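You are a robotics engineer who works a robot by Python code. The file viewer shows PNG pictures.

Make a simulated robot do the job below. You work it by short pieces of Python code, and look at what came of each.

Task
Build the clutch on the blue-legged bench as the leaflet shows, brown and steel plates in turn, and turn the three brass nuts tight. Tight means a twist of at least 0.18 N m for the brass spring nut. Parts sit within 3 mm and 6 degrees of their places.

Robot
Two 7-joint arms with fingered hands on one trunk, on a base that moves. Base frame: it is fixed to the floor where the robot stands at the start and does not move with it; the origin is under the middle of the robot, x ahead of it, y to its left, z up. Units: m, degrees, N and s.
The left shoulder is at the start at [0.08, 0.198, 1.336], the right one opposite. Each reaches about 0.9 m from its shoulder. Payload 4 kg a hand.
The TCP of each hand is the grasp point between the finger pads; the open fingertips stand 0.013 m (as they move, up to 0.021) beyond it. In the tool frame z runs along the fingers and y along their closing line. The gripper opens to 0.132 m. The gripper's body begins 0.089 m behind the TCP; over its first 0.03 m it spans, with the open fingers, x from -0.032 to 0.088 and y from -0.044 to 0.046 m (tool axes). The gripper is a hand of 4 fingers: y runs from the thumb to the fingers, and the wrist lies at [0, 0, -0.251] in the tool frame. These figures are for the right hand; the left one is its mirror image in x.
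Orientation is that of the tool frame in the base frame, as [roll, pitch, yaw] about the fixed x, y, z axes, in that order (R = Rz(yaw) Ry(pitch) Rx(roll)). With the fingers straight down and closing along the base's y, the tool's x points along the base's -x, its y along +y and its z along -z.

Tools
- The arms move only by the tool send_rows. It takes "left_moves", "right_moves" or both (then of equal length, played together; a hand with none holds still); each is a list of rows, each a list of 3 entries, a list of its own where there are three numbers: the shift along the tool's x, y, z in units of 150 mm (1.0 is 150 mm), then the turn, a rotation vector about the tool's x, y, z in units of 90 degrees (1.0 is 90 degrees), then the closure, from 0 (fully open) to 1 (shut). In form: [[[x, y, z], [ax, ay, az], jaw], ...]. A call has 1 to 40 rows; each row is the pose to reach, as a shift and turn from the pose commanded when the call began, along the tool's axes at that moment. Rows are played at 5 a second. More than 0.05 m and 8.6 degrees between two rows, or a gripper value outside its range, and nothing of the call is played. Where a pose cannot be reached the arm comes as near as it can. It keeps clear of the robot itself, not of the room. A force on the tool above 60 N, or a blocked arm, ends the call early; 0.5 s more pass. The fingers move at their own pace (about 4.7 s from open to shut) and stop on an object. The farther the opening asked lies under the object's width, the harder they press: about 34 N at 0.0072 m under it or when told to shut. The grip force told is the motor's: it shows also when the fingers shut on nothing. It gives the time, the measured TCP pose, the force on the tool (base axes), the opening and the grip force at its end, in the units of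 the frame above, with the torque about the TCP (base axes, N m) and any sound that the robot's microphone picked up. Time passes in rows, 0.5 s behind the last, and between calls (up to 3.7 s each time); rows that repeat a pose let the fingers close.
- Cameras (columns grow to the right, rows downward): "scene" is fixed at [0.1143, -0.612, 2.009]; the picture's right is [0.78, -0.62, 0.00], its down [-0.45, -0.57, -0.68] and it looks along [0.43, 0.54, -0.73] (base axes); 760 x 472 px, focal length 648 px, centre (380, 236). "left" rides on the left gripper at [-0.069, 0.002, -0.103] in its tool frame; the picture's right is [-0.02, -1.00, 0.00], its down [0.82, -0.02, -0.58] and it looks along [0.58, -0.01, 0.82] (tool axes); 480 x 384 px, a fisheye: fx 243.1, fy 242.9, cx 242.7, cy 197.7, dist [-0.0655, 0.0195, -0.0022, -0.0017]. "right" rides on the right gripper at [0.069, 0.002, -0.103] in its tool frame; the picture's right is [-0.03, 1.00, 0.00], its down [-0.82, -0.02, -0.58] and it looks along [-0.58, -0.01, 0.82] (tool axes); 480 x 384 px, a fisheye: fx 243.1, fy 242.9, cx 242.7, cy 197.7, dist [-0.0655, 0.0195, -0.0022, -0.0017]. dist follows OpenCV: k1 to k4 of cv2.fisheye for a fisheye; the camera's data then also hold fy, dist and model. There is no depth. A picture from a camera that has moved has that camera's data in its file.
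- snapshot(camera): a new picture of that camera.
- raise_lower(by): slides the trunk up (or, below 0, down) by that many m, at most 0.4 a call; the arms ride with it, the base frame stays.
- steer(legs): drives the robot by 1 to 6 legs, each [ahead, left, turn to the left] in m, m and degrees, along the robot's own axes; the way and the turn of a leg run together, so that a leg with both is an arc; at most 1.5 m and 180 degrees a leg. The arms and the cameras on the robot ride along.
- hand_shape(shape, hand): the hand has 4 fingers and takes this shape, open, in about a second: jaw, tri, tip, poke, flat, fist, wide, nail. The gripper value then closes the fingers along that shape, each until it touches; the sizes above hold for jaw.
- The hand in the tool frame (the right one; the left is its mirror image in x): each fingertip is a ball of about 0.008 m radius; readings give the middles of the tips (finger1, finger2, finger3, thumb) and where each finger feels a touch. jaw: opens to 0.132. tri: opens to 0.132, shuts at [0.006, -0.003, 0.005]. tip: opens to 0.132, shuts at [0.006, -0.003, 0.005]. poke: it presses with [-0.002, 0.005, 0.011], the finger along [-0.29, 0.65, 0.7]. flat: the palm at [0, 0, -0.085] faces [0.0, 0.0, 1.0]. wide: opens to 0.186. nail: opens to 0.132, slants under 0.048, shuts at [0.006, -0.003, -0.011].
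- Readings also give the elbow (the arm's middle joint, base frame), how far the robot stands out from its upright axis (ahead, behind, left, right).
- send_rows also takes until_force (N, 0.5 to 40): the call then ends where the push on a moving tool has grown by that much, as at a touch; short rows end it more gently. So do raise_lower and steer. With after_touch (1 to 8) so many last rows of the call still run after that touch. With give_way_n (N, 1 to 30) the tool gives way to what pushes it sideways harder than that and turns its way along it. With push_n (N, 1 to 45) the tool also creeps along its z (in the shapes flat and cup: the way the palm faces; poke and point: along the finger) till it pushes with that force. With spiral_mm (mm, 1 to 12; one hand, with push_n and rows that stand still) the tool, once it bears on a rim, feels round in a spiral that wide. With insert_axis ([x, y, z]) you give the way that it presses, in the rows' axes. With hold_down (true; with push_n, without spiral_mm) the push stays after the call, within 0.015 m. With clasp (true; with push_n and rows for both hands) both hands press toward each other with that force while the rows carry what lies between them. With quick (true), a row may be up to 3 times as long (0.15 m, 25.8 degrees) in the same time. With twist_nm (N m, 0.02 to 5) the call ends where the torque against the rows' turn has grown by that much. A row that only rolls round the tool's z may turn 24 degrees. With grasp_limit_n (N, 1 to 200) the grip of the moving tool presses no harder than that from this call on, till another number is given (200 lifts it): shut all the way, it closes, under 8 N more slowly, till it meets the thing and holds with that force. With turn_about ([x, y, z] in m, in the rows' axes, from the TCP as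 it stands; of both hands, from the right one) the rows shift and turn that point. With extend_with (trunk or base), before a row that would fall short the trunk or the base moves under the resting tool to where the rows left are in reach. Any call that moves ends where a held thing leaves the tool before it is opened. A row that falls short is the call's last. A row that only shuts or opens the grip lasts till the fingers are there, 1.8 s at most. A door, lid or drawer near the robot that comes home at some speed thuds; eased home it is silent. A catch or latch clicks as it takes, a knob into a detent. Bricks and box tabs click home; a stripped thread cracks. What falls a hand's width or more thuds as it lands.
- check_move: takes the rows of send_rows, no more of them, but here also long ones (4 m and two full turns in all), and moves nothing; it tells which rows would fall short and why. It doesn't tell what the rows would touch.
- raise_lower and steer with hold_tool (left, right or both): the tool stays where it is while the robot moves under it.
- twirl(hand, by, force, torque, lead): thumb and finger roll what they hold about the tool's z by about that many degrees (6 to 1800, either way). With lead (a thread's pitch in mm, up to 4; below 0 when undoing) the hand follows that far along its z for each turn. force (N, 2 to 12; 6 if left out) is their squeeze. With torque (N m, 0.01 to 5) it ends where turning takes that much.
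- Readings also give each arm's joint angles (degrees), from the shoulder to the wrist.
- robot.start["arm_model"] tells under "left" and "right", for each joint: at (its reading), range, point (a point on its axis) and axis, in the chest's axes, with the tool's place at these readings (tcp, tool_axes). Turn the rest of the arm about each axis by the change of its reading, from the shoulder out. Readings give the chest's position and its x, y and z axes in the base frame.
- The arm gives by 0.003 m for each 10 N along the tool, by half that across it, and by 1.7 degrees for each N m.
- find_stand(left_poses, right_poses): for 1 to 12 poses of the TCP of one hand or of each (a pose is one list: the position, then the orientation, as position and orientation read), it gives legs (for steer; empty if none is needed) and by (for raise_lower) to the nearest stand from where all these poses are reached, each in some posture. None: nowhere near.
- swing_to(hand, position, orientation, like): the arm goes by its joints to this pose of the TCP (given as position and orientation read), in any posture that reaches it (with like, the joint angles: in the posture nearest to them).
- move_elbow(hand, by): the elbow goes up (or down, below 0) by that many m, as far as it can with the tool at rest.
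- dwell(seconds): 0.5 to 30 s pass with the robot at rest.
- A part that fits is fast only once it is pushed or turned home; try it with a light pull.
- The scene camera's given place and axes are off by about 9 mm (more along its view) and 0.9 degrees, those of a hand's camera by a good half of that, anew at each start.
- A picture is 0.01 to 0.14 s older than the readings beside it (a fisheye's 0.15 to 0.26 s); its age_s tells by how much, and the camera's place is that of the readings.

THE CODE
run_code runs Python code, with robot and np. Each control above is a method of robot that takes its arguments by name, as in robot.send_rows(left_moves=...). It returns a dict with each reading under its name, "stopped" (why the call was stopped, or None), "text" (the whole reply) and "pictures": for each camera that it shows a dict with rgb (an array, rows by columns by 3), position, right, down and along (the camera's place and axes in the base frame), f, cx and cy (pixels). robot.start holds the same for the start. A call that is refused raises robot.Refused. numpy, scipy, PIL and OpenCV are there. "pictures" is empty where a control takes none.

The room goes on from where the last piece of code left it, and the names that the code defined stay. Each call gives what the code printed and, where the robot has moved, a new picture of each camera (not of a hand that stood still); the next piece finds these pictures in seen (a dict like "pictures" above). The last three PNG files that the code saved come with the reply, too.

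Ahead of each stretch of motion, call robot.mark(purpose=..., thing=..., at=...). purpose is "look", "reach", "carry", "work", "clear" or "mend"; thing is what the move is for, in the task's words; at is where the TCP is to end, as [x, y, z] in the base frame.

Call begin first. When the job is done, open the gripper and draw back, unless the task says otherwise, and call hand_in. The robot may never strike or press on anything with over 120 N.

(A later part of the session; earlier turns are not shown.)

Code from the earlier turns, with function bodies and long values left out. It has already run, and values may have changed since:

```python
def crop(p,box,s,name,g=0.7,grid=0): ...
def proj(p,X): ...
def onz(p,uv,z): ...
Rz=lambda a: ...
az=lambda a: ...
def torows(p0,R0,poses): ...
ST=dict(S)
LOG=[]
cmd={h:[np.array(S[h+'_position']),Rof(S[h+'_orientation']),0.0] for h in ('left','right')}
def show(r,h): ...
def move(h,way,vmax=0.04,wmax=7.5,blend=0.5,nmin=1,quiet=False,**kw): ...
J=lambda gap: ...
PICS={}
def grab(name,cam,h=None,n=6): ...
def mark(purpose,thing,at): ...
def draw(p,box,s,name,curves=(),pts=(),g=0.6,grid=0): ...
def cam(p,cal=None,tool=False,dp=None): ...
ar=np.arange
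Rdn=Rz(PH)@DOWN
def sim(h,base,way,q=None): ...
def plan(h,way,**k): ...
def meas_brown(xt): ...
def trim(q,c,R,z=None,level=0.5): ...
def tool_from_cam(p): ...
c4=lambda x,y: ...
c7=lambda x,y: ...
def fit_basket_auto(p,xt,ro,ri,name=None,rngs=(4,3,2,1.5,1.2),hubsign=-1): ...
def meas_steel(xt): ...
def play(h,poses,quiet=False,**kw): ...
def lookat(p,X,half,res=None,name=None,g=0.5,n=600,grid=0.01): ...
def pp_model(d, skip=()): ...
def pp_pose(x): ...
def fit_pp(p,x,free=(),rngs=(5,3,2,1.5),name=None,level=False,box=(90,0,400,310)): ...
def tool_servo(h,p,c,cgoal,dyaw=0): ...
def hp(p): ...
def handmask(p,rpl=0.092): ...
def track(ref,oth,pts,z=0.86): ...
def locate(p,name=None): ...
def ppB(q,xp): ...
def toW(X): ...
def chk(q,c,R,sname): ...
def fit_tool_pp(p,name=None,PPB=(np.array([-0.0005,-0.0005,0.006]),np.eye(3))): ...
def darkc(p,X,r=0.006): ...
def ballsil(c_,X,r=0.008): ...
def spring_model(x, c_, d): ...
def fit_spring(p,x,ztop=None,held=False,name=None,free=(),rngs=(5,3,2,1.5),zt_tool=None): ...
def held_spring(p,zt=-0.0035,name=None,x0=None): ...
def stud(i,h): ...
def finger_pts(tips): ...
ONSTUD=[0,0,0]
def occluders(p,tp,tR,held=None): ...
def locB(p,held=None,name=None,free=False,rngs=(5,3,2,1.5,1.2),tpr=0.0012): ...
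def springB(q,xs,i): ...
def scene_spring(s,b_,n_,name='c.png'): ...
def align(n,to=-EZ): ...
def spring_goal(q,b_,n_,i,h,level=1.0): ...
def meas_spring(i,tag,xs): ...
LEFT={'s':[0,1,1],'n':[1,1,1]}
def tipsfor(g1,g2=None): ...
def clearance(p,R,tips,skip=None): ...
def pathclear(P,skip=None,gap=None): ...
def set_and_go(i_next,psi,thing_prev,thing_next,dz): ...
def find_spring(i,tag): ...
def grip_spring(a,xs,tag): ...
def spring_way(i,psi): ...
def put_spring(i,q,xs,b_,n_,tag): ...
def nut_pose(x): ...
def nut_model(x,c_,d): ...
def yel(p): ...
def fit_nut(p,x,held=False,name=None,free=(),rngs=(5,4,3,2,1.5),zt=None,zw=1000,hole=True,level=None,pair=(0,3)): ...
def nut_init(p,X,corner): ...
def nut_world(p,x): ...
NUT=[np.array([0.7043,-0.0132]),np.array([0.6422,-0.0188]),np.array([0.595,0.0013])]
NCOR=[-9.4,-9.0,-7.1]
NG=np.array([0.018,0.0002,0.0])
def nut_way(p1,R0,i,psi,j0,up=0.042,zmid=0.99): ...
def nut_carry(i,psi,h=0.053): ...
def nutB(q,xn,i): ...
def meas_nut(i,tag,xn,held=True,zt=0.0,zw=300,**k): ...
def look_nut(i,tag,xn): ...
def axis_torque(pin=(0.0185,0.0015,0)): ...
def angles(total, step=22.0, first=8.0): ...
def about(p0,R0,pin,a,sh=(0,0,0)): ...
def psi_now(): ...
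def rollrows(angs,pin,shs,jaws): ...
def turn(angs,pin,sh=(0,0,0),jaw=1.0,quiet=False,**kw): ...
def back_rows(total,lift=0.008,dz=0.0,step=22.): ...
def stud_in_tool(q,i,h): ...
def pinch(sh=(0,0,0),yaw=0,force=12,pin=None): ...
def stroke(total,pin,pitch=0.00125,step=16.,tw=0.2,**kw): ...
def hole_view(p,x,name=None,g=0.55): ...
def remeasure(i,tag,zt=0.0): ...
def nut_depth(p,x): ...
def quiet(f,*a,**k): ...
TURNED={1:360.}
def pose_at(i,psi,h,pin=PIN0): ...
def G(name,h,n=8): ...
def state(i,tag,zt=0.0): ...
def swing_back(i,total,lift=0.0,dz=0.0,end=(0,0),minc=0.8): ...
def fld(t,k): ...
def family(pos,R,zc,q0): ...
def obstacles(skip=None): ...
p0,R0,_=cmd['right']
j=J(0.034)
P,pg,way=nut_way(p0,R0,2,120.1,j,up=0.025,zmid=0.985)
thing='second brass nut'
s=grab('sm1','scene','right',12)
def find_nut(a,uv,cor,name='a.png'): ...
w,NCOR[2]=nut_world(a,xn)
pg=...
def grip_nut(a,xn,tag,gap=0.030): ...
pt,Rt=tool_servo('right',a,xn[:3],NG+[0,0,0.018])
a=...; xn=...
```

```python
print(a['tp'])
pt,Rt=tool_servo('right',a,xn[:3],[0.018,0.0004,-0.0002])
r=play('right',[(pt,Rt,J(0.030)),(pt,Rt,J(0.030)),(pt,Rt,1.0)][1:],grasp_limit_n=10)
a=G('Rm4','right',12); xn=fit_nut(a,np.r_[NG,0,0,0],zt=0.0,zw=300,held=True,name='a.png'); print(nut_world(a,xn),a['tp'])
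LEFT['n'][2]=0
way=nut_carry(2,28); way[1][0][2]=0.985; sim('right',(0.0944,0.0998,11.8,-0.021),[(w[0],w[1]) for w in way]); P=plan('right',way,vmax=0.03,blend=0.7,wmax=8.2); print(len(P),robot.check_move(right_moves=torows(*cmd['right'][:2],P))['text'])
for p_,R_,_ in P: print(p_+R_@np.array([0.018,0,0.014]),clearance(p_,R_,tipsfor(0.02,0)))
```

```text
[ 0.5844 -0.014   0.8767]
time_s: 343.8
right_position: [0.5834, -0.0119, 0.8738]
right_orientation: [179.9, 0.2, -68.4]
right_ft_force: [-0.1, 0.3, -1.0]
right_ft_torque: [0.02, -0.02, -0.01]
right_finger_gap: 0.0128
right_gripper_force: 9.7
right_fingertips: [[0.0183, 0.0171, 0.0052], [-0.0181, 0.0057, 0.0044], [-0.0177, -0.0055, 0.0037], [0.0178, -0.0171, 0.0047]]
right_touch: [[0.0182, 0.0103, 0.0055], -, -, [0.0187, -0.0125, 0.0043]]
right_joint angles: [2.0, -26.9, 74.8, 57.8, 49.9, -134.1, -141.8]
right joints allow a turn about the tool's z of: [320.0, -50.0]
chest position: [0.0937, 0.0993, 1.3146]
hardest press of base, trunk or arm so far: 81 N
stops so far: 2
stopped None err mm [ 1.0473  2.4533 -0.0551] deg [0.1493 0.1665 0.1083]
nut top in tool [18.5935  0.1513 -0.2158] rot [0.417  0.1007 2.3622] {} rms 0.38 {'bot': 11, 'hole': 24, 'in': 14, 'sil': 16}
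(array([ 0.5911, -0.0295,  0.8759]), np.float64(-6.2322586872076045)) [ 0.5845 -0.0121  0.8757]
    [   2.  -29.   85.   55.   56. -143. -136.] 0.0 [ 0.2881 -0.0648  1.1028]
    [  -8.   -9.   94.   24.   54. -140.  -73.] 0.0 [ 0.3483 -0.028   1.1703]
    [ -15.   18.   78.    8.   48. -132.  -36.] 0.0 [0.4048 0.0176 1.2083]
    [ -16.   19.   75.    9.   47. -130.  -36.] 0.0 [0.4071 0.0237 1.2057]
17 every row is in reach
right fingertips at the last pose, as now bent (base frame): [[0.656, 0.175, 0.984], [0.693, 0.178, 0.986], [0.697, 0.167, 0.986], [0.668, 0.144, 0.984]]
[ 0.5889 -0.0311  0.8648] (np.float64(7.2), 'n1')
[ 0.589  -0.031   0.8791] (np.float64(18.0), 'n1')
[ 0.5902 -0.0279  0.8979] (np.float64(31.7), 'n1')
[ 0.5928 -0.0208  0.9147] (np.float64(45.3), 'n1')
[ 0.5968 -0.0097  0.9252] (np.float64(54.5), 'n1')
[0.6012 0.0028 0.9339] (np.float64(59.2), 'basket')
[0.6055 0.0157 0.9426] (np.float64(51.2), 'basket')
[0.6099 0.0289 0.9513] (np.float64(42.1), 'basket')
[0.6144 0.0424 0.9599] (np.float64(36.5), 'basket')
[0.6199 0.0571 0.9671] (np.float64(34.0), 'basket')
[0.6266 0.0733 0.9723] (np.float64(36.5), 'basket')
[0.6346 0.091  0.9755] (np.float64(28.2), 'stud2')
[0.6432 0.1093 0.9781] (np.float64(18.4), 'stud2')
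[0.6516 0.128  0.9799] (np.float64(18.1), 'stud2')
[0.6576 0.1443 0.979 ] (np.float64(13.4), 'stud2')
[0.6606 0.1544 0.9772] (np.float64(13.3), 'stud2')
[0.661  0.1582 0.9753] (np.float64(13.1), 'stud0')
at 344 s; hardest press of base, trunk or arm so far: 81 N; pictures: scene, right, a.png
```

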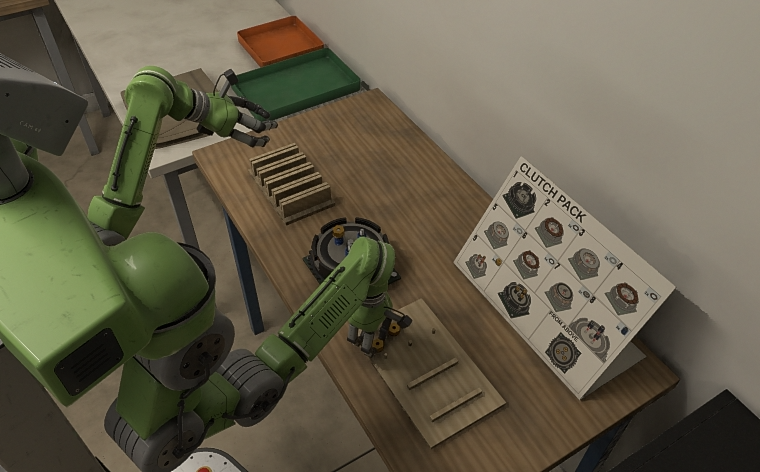

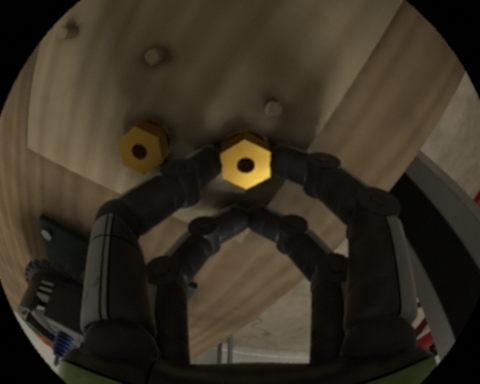

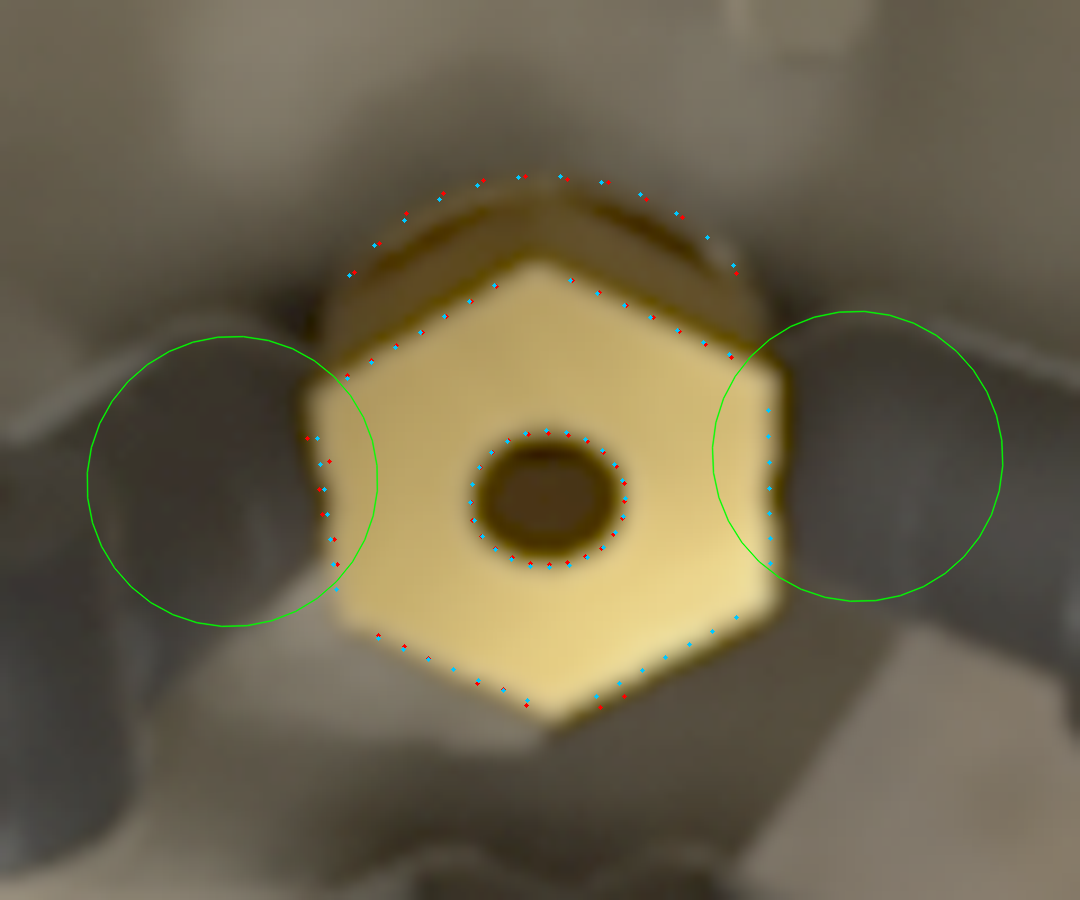

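```python
way[0]=(way[0][0]+[0.012,0.005,0],way[0][1],1.0)
mark('carry',thing,way[-1][0]-[0,0,0.013])
r=move('right',way,vmax=0.03,blend=0.7,wmax=8.2)
xh=xn.copy(); q,xn,b_,n_=meas_nut(2,'m5',xn)
```

```text
time_s: 347.8
right_position: [0.6789, 0.1661, 0.9913]
right_orientation: [179.8, 0.3, -159.5]
right_ft_force: [0.6, -0.3, 0.5]
right_ft_torque: [-0.03, 0.0, 0.0]
right_finger_gap: 0.0128
right_gripper_force: 10.1
right_fingertips: [[0.0179, 0.0159, 0.005], [-0.0181, 0.0057, 0.0044], [-0.0177, -0.0055, 0.0037], [0.0178, -0.0171, 0.0047]]
right_touch: [[0.0184, 0.0098, 0.0048], -, -, [0.0185, -0.013, 0.0048]]
right_joint angles: [-15.6, 19.2, 76.8, 7.0, 46.2, -128.5, -36.9]
right joints allow a turn about the tool's z of: [210.0, -160.0]
chest position: [0.0943, 0.0999, 1.3146]
hardest press of base, trunk or arm so far: 81 N
stops so far: 2
stopped None err mm [1.0429 1.5138 2.    ] deg [ 0.2929 -0.2103 -0.2495]
nut top in tool [17.8965 -0.0159  1.1437] rot [ 0.1811 -0.2758  0.3032] {} rms 0.32 {'bot': 10, 'hole': 24, 'in': 14, 'sil': 24}
tool corr [-0.3438  0.9493 -1.2293] [0.031  0.0674 0.0009] [] rms 0.18 {'r1': 43, 'r2': 40, 'tin': 22, 'tout': 25} | vs cmd [2.1216 2.2576 0.6731] [ 0.4009 -0.4171 -0.5609]
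nut bottom from stud top [2.0005 2.8176 6.865 ] top [ 1.8315  2.7154 67.8636] lean [0.6915 0.4183] corner az 28.0
at 348 s; hardest press of base, trunk or arm so far: 81 N; pictures: scene, right, a.png, b.png
```

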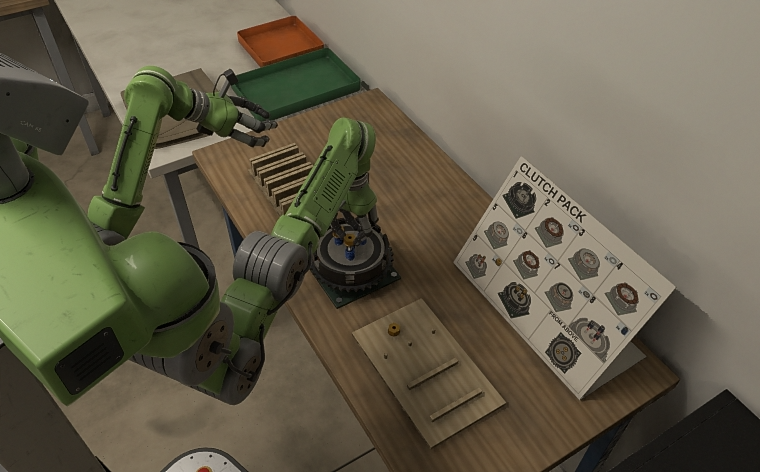

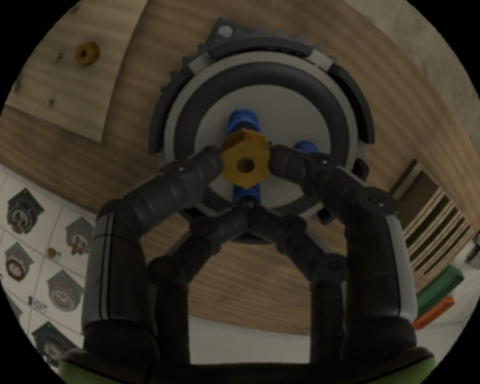

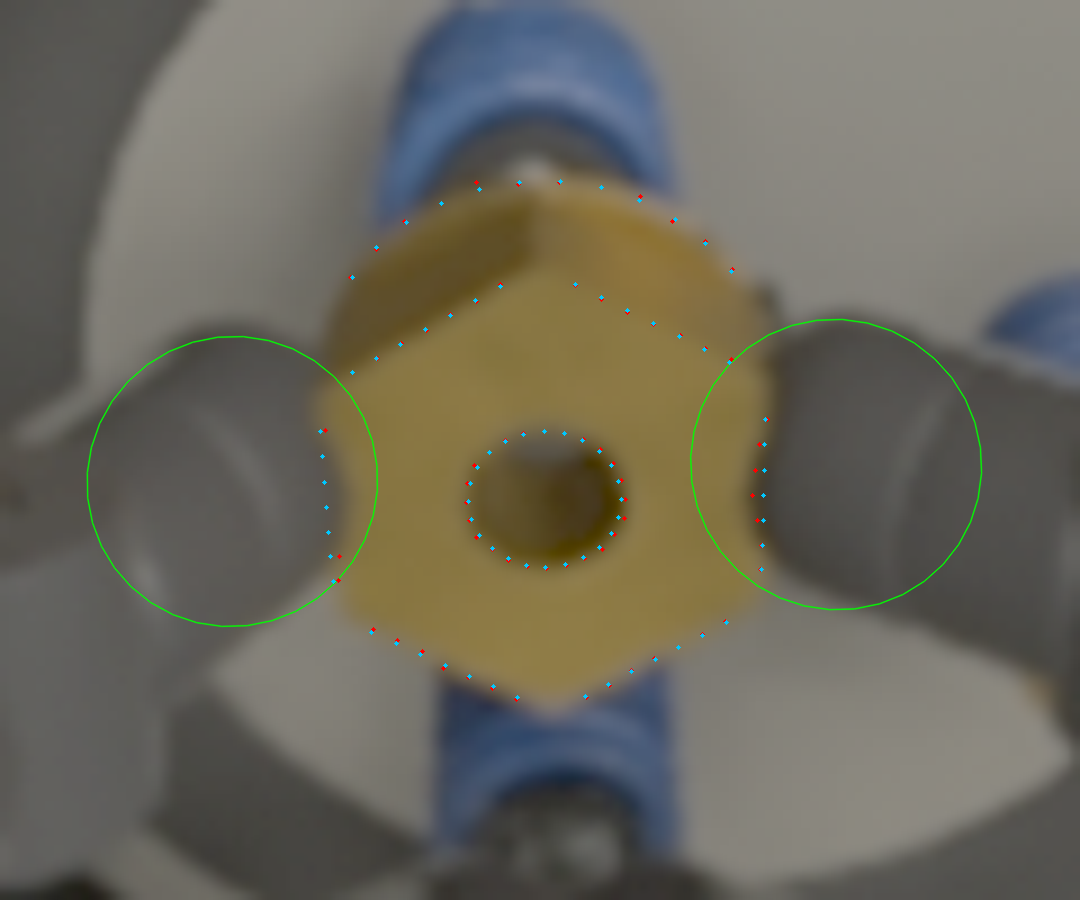

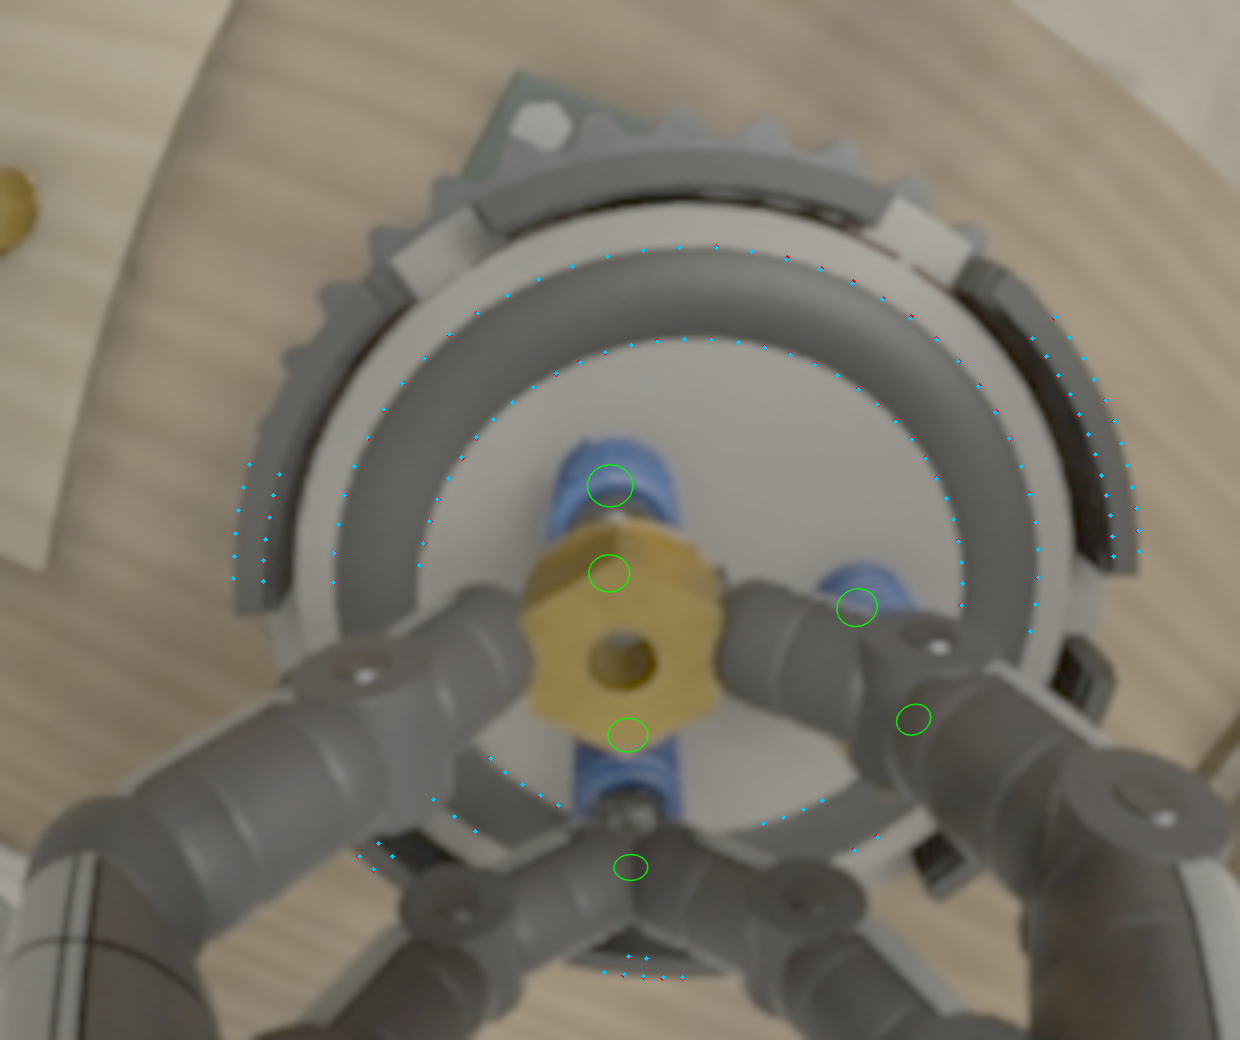

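```python
def put_nut(i,q,xn,b_,n_,tag):
    pt,Rt=spring_goal(q,b_,n_,i,0.049,level=0.5)
    move('right',[(pt,Rt,1.0)],vmax=0.01,blend=0.2,nmin=2,quiet=True)
    q,b_,n_=look_nut(i,tag,xn)
    assert np.linalg.norm((b_-az(120*i)*0.03)[:2])<0.002 and b_[2]>0.0465
    P=[(*spring_goal(q,b_,n_,i,h,level=0),1.0) for h in(min(0.048,b_[2]),0.046,0.044,0.042,0.0405)]
    r=play('right',P,until_force=4)
    return look_nut(i,tag+'d',xn)
q,b_,n_=put_nut(2,q,xn,b_,n_,'m6')
```

```text
tool corr [-0.1421  1.0905 -1.848 ] [0.0415 0.0491 0.0006] [] rms 0.19 {'r1': 38, 'r2': 35, 'tin': 25, 'tout': 26} | vs cmd [2.4656 2.2243 0.6681] [ 0.0712 -0.4183 -0.488 ]
nut bottom from stud top [ 0.3632 -0.1522  2.0648] top [ 0.2682 -0.1235 63.0644] lean [ 0.3888 -0.1175] corner az 28.1
time_s: 350.4
right_position: [0.6775, 0.1648, 0.9754]
right_orientation: [-179.9, -0.1, -159.5]
right_ft_force: [1.3, 0.0, 0.6]
right_ft_torque: [0.0, -0.03, 0.03]
right_finger_gap: 0.0128
right_gripper_force: 10.0
right_fingertips: [[0.0179, 0.0159, 0.005], [-0.0181, 0.0057, 0.0044], [-0.0177, -0.0055, 0.0037], [0.0178, -0.0171, 0.0047]]
right_touch: [[0.0178, 0.0113, 0.0046], -, -, [0.018, -0.0121, 0.0055]]
right_joint angles: [-15.6, 17.8, 74.4, 10.7, 46.2, -128.9, -36.6]
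right joints allow a turn about the tool's z of: [210.0, -160.0]
chest position: [0.0944, 0.1, 1.3138]
hardest press of base, trunk or arm so far: 81 N
stops so far: 2
stopped None err mm [ 2.3127  2.5741 -0.3819] deg [ 0.036  -0.3106 -0.2482]
tool corr [-0.8186  0.3589 -0.8667] [0.0598 0.0432 0.0004] [] rms 0.21 {'r1': 34, 'r2': 35, 'tin': 28, 'tout': 28} | vs cmd [2.5764 2.5268 0.4837] [ 0.016  -0.4244 -0.443 ]
nut bottom from stud top [ 0.0184  0.2657 -6.6776] top [-0.0798  0.3076 54.322 ] lean [ 0.402  -0.1713] corner az 28.1
at 350 s; hardest press of base, trunk or arm so far: 81 N; pictures: scene, right, b.png, a.png
```

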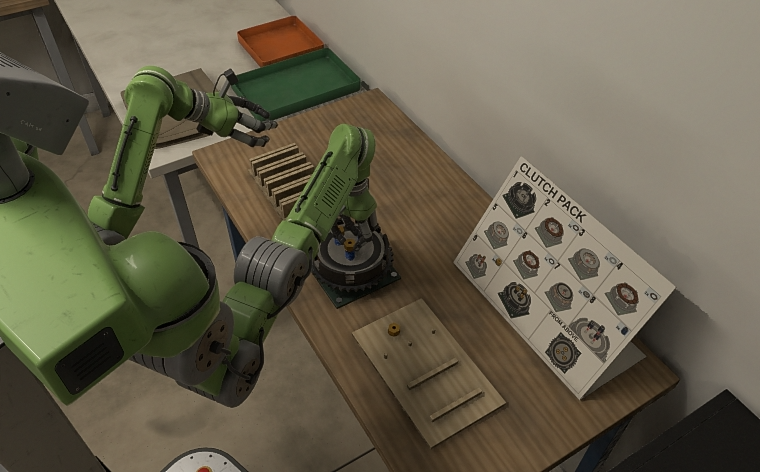

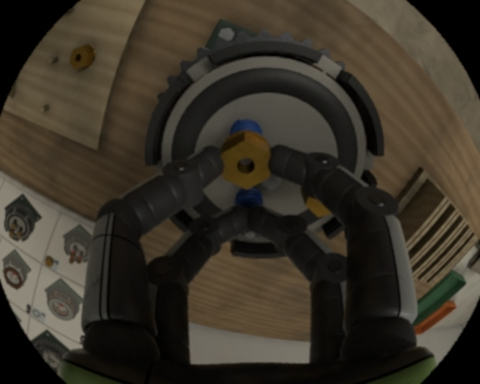

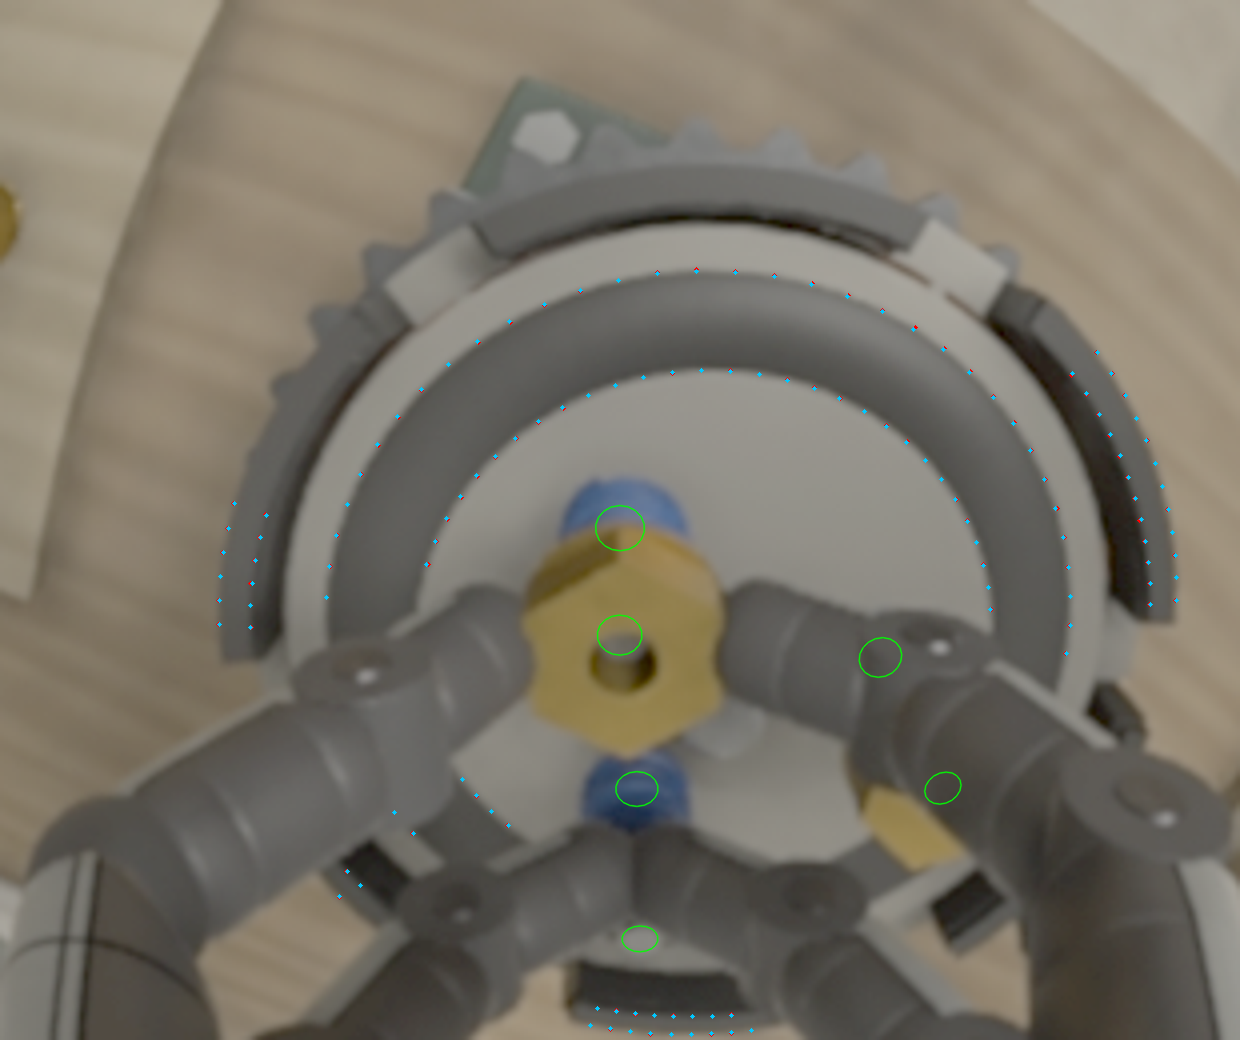

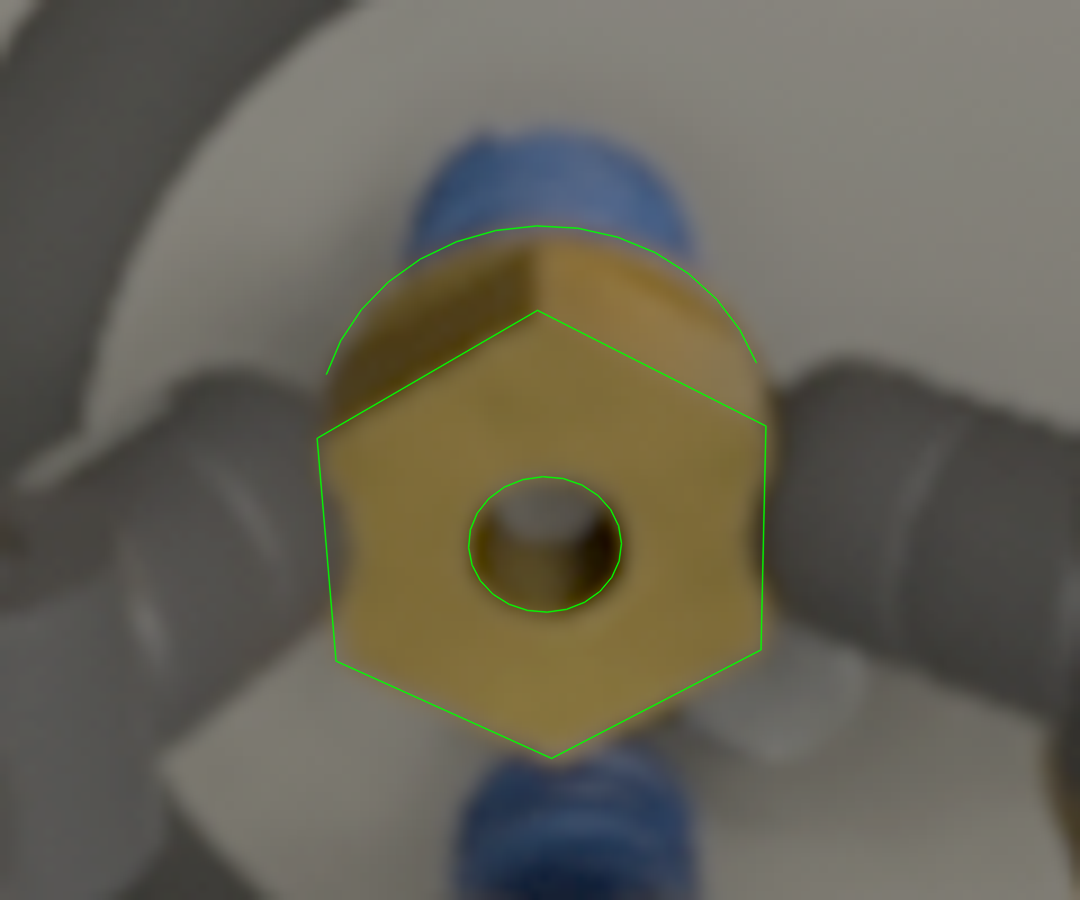

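```python
PIN0=(0.018,0.0003,0)
mark('work',thing,cmd['right'][0]-[0,0,0.005])
r=turn(angles(180,8.4,4),PIN0,push_n=3,twist_nm=0.2); TURNED[2]=180.
q,b_,n_=look_nut(2,'m7',xn)
```

```text
time_s: 355.4
right_position: [0.6441, 0.152, 0.9753]
right_orientation: [-179.8, 0.2, 20.4]
right_ft_force: [3.2, -1.0, 2.1]
right_ft_torque: [0.02, -0.05, -0.01]
right_finger_gap: 0.0126
right_gripper_force: 9.7
right_fingertips: [[0.0178, 0.0172, 0.0057], [-0.0181, 0.0057, 0.0044], [-0.0177, -0.0055, 0.0037], [0.0178, -0.0171, 0.0047]]
right_touch: [[0.0179, 0.0134, 0.0051], -, -, [0.018, -0.0112, 0.0049]]
right_joint angles: [-16.1, 7.3, 91.7, 1.2, 43.8, -124.8, 141.4]
right joints allow a turn about the tool's z of: [30.0, -340.0]
chest position: [0.0943, 0.0982, 1.3155]
hardest press of base, trunk or arm so far: 81 N
stops so far: 2
t 355.4 stopped None F [3.2, -1.0, 2.1] axis torque 0.026 psi -152.3 grip 9.7 []
tool corr [-0.8579  1.076  -1.7689] [-0.0228  0.0835  0.0021] [] rms 0.29 {'r1': 42, 'r2': 34, 'tin': 42, 'tout': 38} | vs cmd [-0.5682  1.3886  0.0289] [-0.2125 -0.0248 -0.1875]
nut bottom from stud top [-1.0163  1.2486 -7.6924] top [-0.8828  1.271  53.3069] lean [-0.5464 -0.0917] corner az 28.0
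at 355 s; hardest press of base, trunk or arm so far: 81 N; pictures: scene, right, b.png, a.png
```

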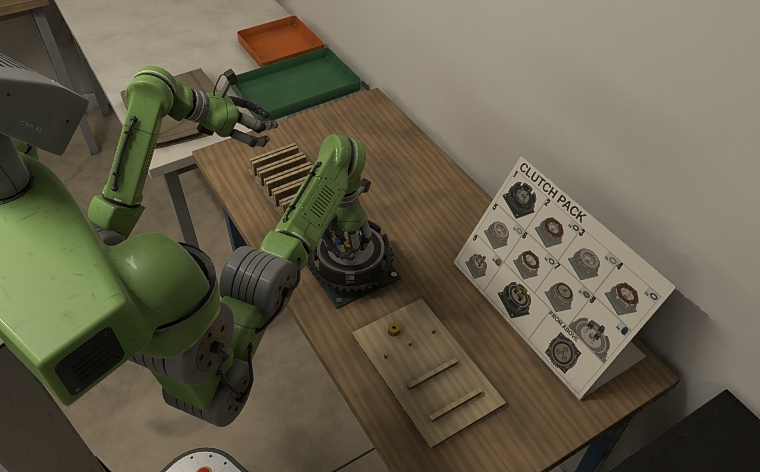

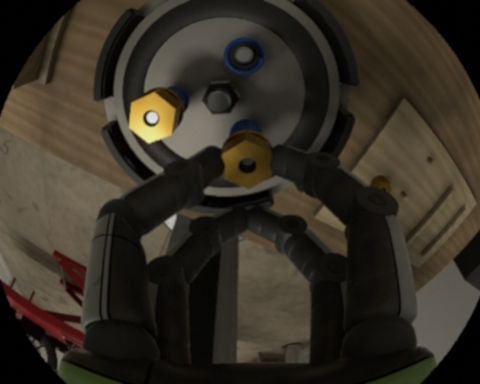

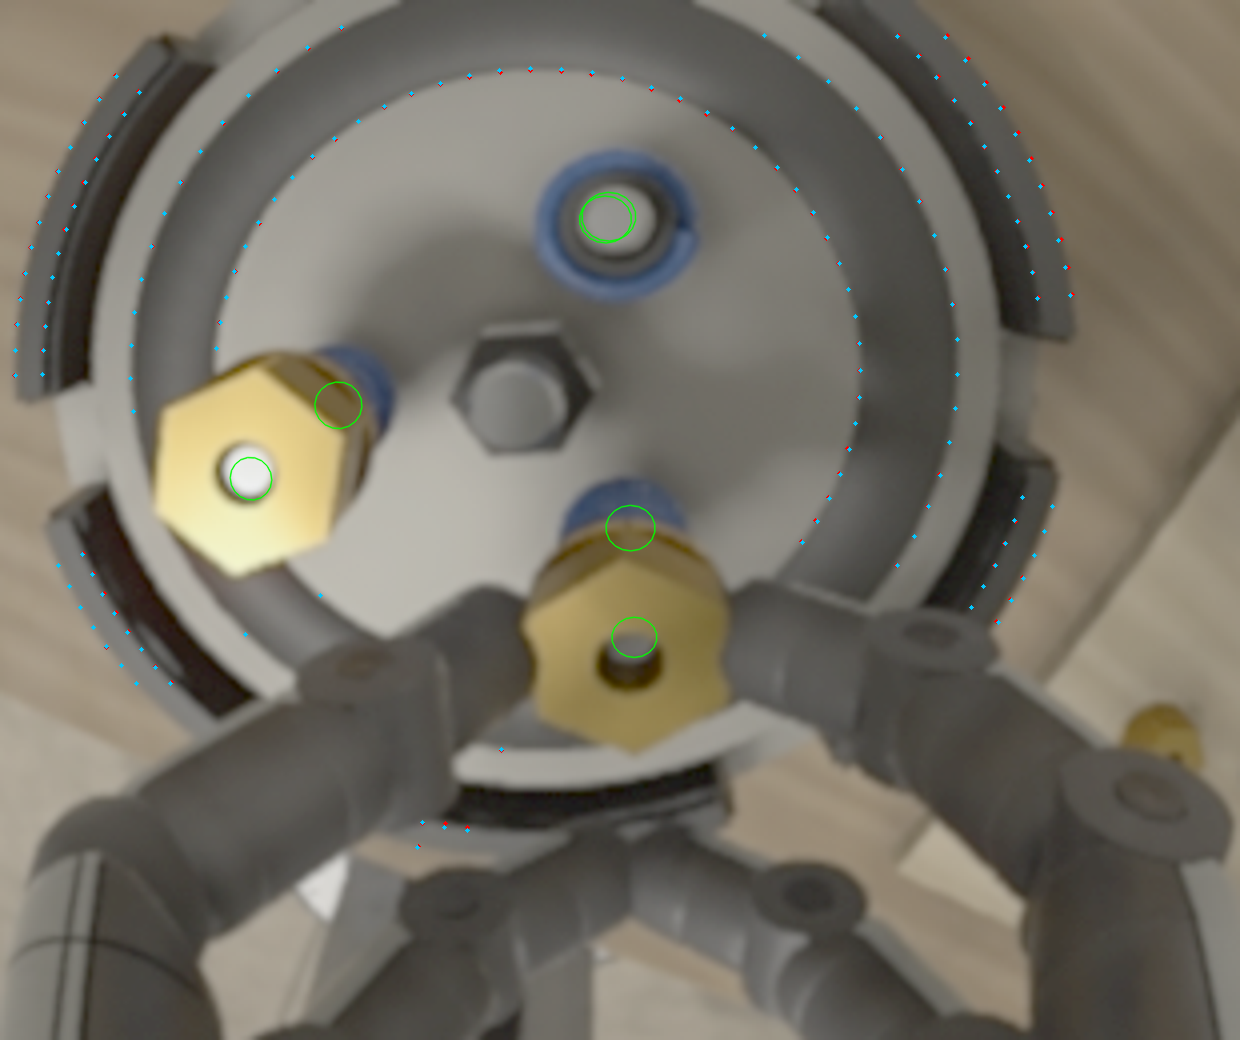

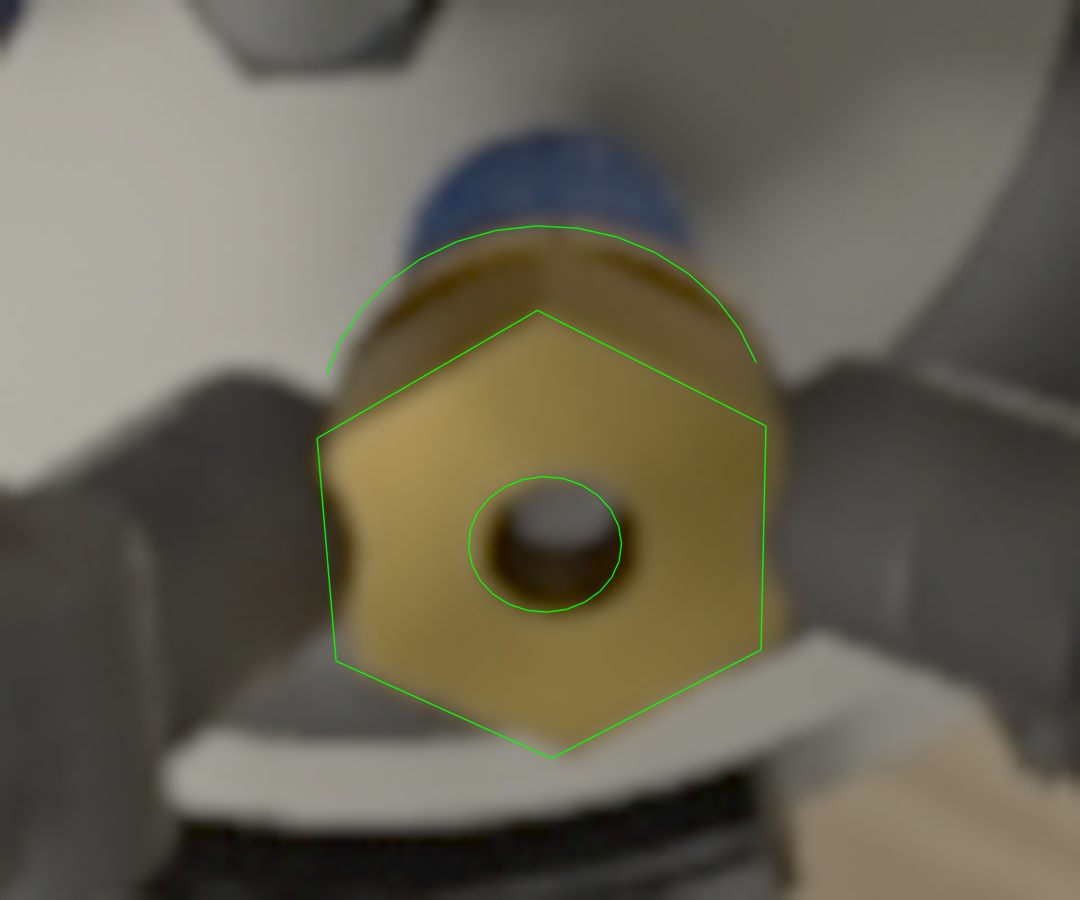

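```python
JO=J(0.033); JC=J(0.016)
def back(i,total,lift=0.0,dz=0.0,end=(0,0),minc=0.8,jo=None):
    jo=jo or JO; p0,R0,_=cmd['right']; a=-np.r_[angles(total-2,22,9.),total]; sh=np.c_[np.outer(a/a[-1],end),a/a[-1]*dz]
    if lift:
        a=np.r_[0,a]; sh=np.r_[np.zeros((1,3)),sh]; w=np.ones(len(a)); w[0]=0.7; w[-2:]=[0.5,0]; sh[:,2]-=lift*w
    a=np.r_[0,a]; sh=np.r_[np.zeros((1,3)),sh]
    t=np.linspace(0,len(a)-1,60); f=lambda v:np.interp(t,ar(len(a)),v); sk=['stud%d'%i,'sp%d'%i,'nut%d'%i]
    cl=pathclear([(*about(p0,R0,PIN0,aa,(0,0,zz)),jo) for aa,zz in zip(f(a),f(sh[:,2]))],sk); assert cl[0]>minc,cl
    r=quiet(turn,a,PIN0,sh,jo,quiet=True,quick=True); assert not r['stopped'],r['text']
    if r.get('right_touch'): print('touch',r['right_touch'])
    return r
def run(total,sh0=None,yaw0=0.,force=8,pitch=0.00125,step=16.,tw=0.15,jc=None):
    jc=jc or JC; a=np.r_[0,angles(total,step,8. if step>8.6 else 5.)]; sh=np.c_[np.zeros((len(a),2)),a/360*pitch]; jw=np.full(len(a),jc)
    if sh0 is not None: a=np.r_[0,a]+yaw0; sh=np.r_[np.zeros((1,3)),sh]+sh0; jw=np.r_[cmd['right'][2],jw]
    return turn(a,PIN0,sh,jw,quiet=True,twist_nm=tw,grasp_limit_n=force,**({'quick':True} if step>8.6 else {}))
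back(2,120,dz=0.001,end=(0,0.0005)); q,xn,ax=state(2,'m8')
if np.linalg.norm(xn[:2]-PIN0[:2])<0.002:
    r=run(120); TURNED[2]+=120; show(r,'right'); q,b_,n_=look_nut(2,'m9',np.r_[0.018,0.0003,0,0,0,0])
```

```text
m8 depth 6.0 axis [19.1731  0.2321  4.8216] nut [18.8993  0.8083 -1.9843] top by ray 54.3 yaw 2.3
t 361.7 stopped None F [-1.6, 1.1, -0.5] axis torque 0.012 psi -152.4 grip 7.2 []
time_s: 361.7
right_position: [0.643, 0.1501, 0.9726]
right_orientation: [180.0, 0.4, 20.5]
right_ft_force: [-1.6, 1.1, -0.5]
right_ft_torque: [0.03, -0.03, 0.04]
right_finger_gap: 0.0174
right_gripper_force: 7.2
right_fingertips: [[0.0179, 0.017, 0.0054], [-0.0185, 0.01, 0.002], [-0.0176, -0.0081, 0.0015], [0.019, -0.0173, 0.0053]]
right_touch: [[0.018, 0.0121, 0.005], -, -, [0.0191, -0.0131, 0.0056]]
right_joint angles: [-16.0, 7.3, 91.4, 1.2, 43.7, -124.6, 141.0]
right joints allow a turn about the tool's z of: [30.0, -340.0]
chest position: [0.0948, 0.1, 1.3136]
hardest press of base, trunk or arm so far: 81 N
stops so far: 2
tool corr [-0.1156  0.6096 -1.1472] [-0.0481  0.058   0.002 ] [] rms 0.24 {'r1': 41, 'r2': 34, 'tin': 41, 'tout': 36} | vs cmd [-0.0214  0.8434 -0.9039] [-0.1463  0.2645 -0.0925]
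nut bottom from stud top [ 0.0617  0.1365 -8.9793] top [ 0.1872  0.1599 52.0202] lean [-0.5135 -0.096 ] corner az 27.8
at 362 s; hardest press of base, trunk or arm so far: 81 N; pictures: scene, right, b.png, a.png
```

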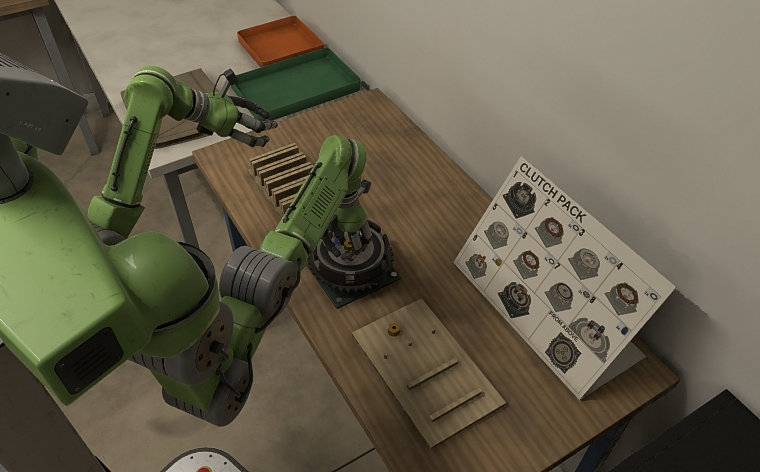

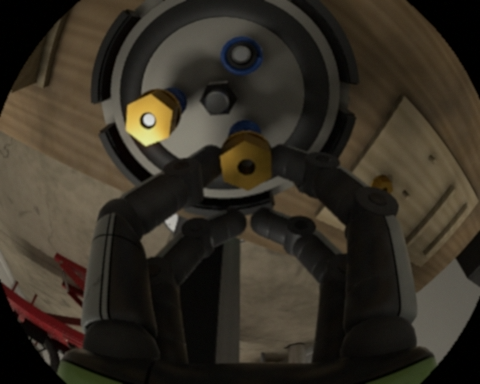

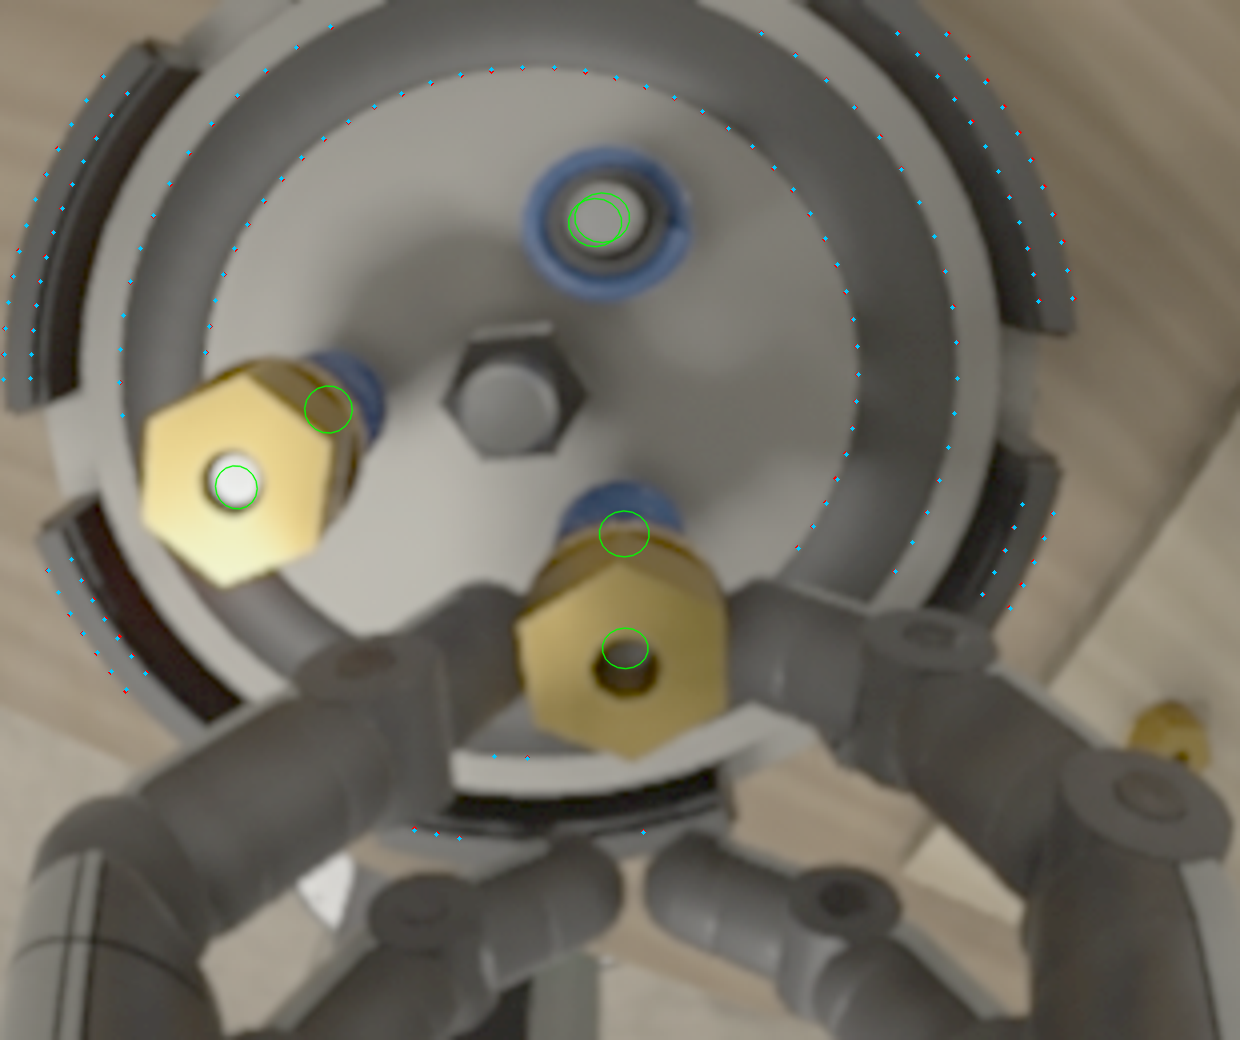

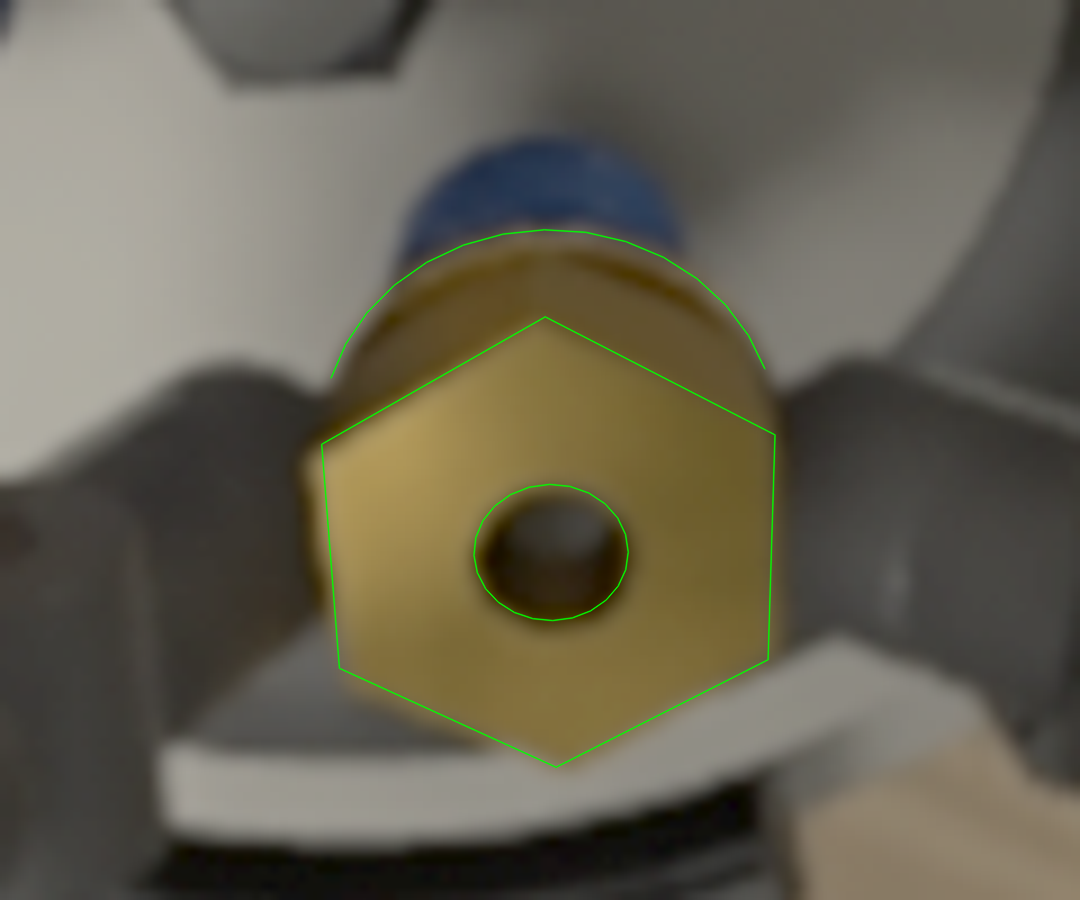

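```python
print(TURNED, ONSTUD, psi_now(), PIN0, JO, JC)
```

```text
{1: np.float64(1503.9993992086092), 2: 300.0} [1, 2, 1] -152.35000000000005 (0.018, 0.0003, 0) 0.75 0.8787878787878788
at 362 s; hardest press of base, trunk or arm so far: 81 N; pictures: none, as the robot has not moved
```

```python
robot.mark(purpose='work', thing='second brass nut', at=[float(v) for v in cmd['right'][0]])
for k in range(3):
    back(2,120)
    q,xn,ax=state(2,'n2_%d'%TURNED[2])
    off=np.hypot(xn[0]-PIN0[0],xn[1]-PIN0[1])
    if off>0.002 or abs(np.degrees(xn[5]))>7: print('check',off); break
    r=run(120); TURNED[2]+=120
    if r['stopped']: print(r['text']); break
print(TURNED)
```

```text
n2_300 depth 5.9 axis [18.7738  1.5267  4.8462] nut [18.6717  2.1233 -1.5354] top by ray 53.6 yaw 3.3
t 367.7 stopped None F [1.1, 0.6, 2.8] axis torque 0.046 psi -152.4 grip 4.9 []
n2_420 depth 5.4 axis [17.6822  0.5111  4.7469] nut [17.699   1.0465 -1.1502] top by ray 52.9 yaw 5.9
t 374.3 stopped None F [1.7, 0.3, 0.3] axis torque 0.085 psi -152.4 grip 3.8 []
n2_540 depth 4.9 axis [17.2533  1.4142  3.9586] nut [17.108   1.9209 -1.5183] top by ray 52.7 yaw 5.9
t 380.5 stopped None F [2.5, 2.4, -0.3] axis torque 0.004 psi -152.4 grip 6.6 []
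{1: np.float64(1503.9993992086092), 2: 660.0}
at 380 s; hardest press of base, trunk or arm so far: 81 N; pictures: scene, a.png, b.png
```

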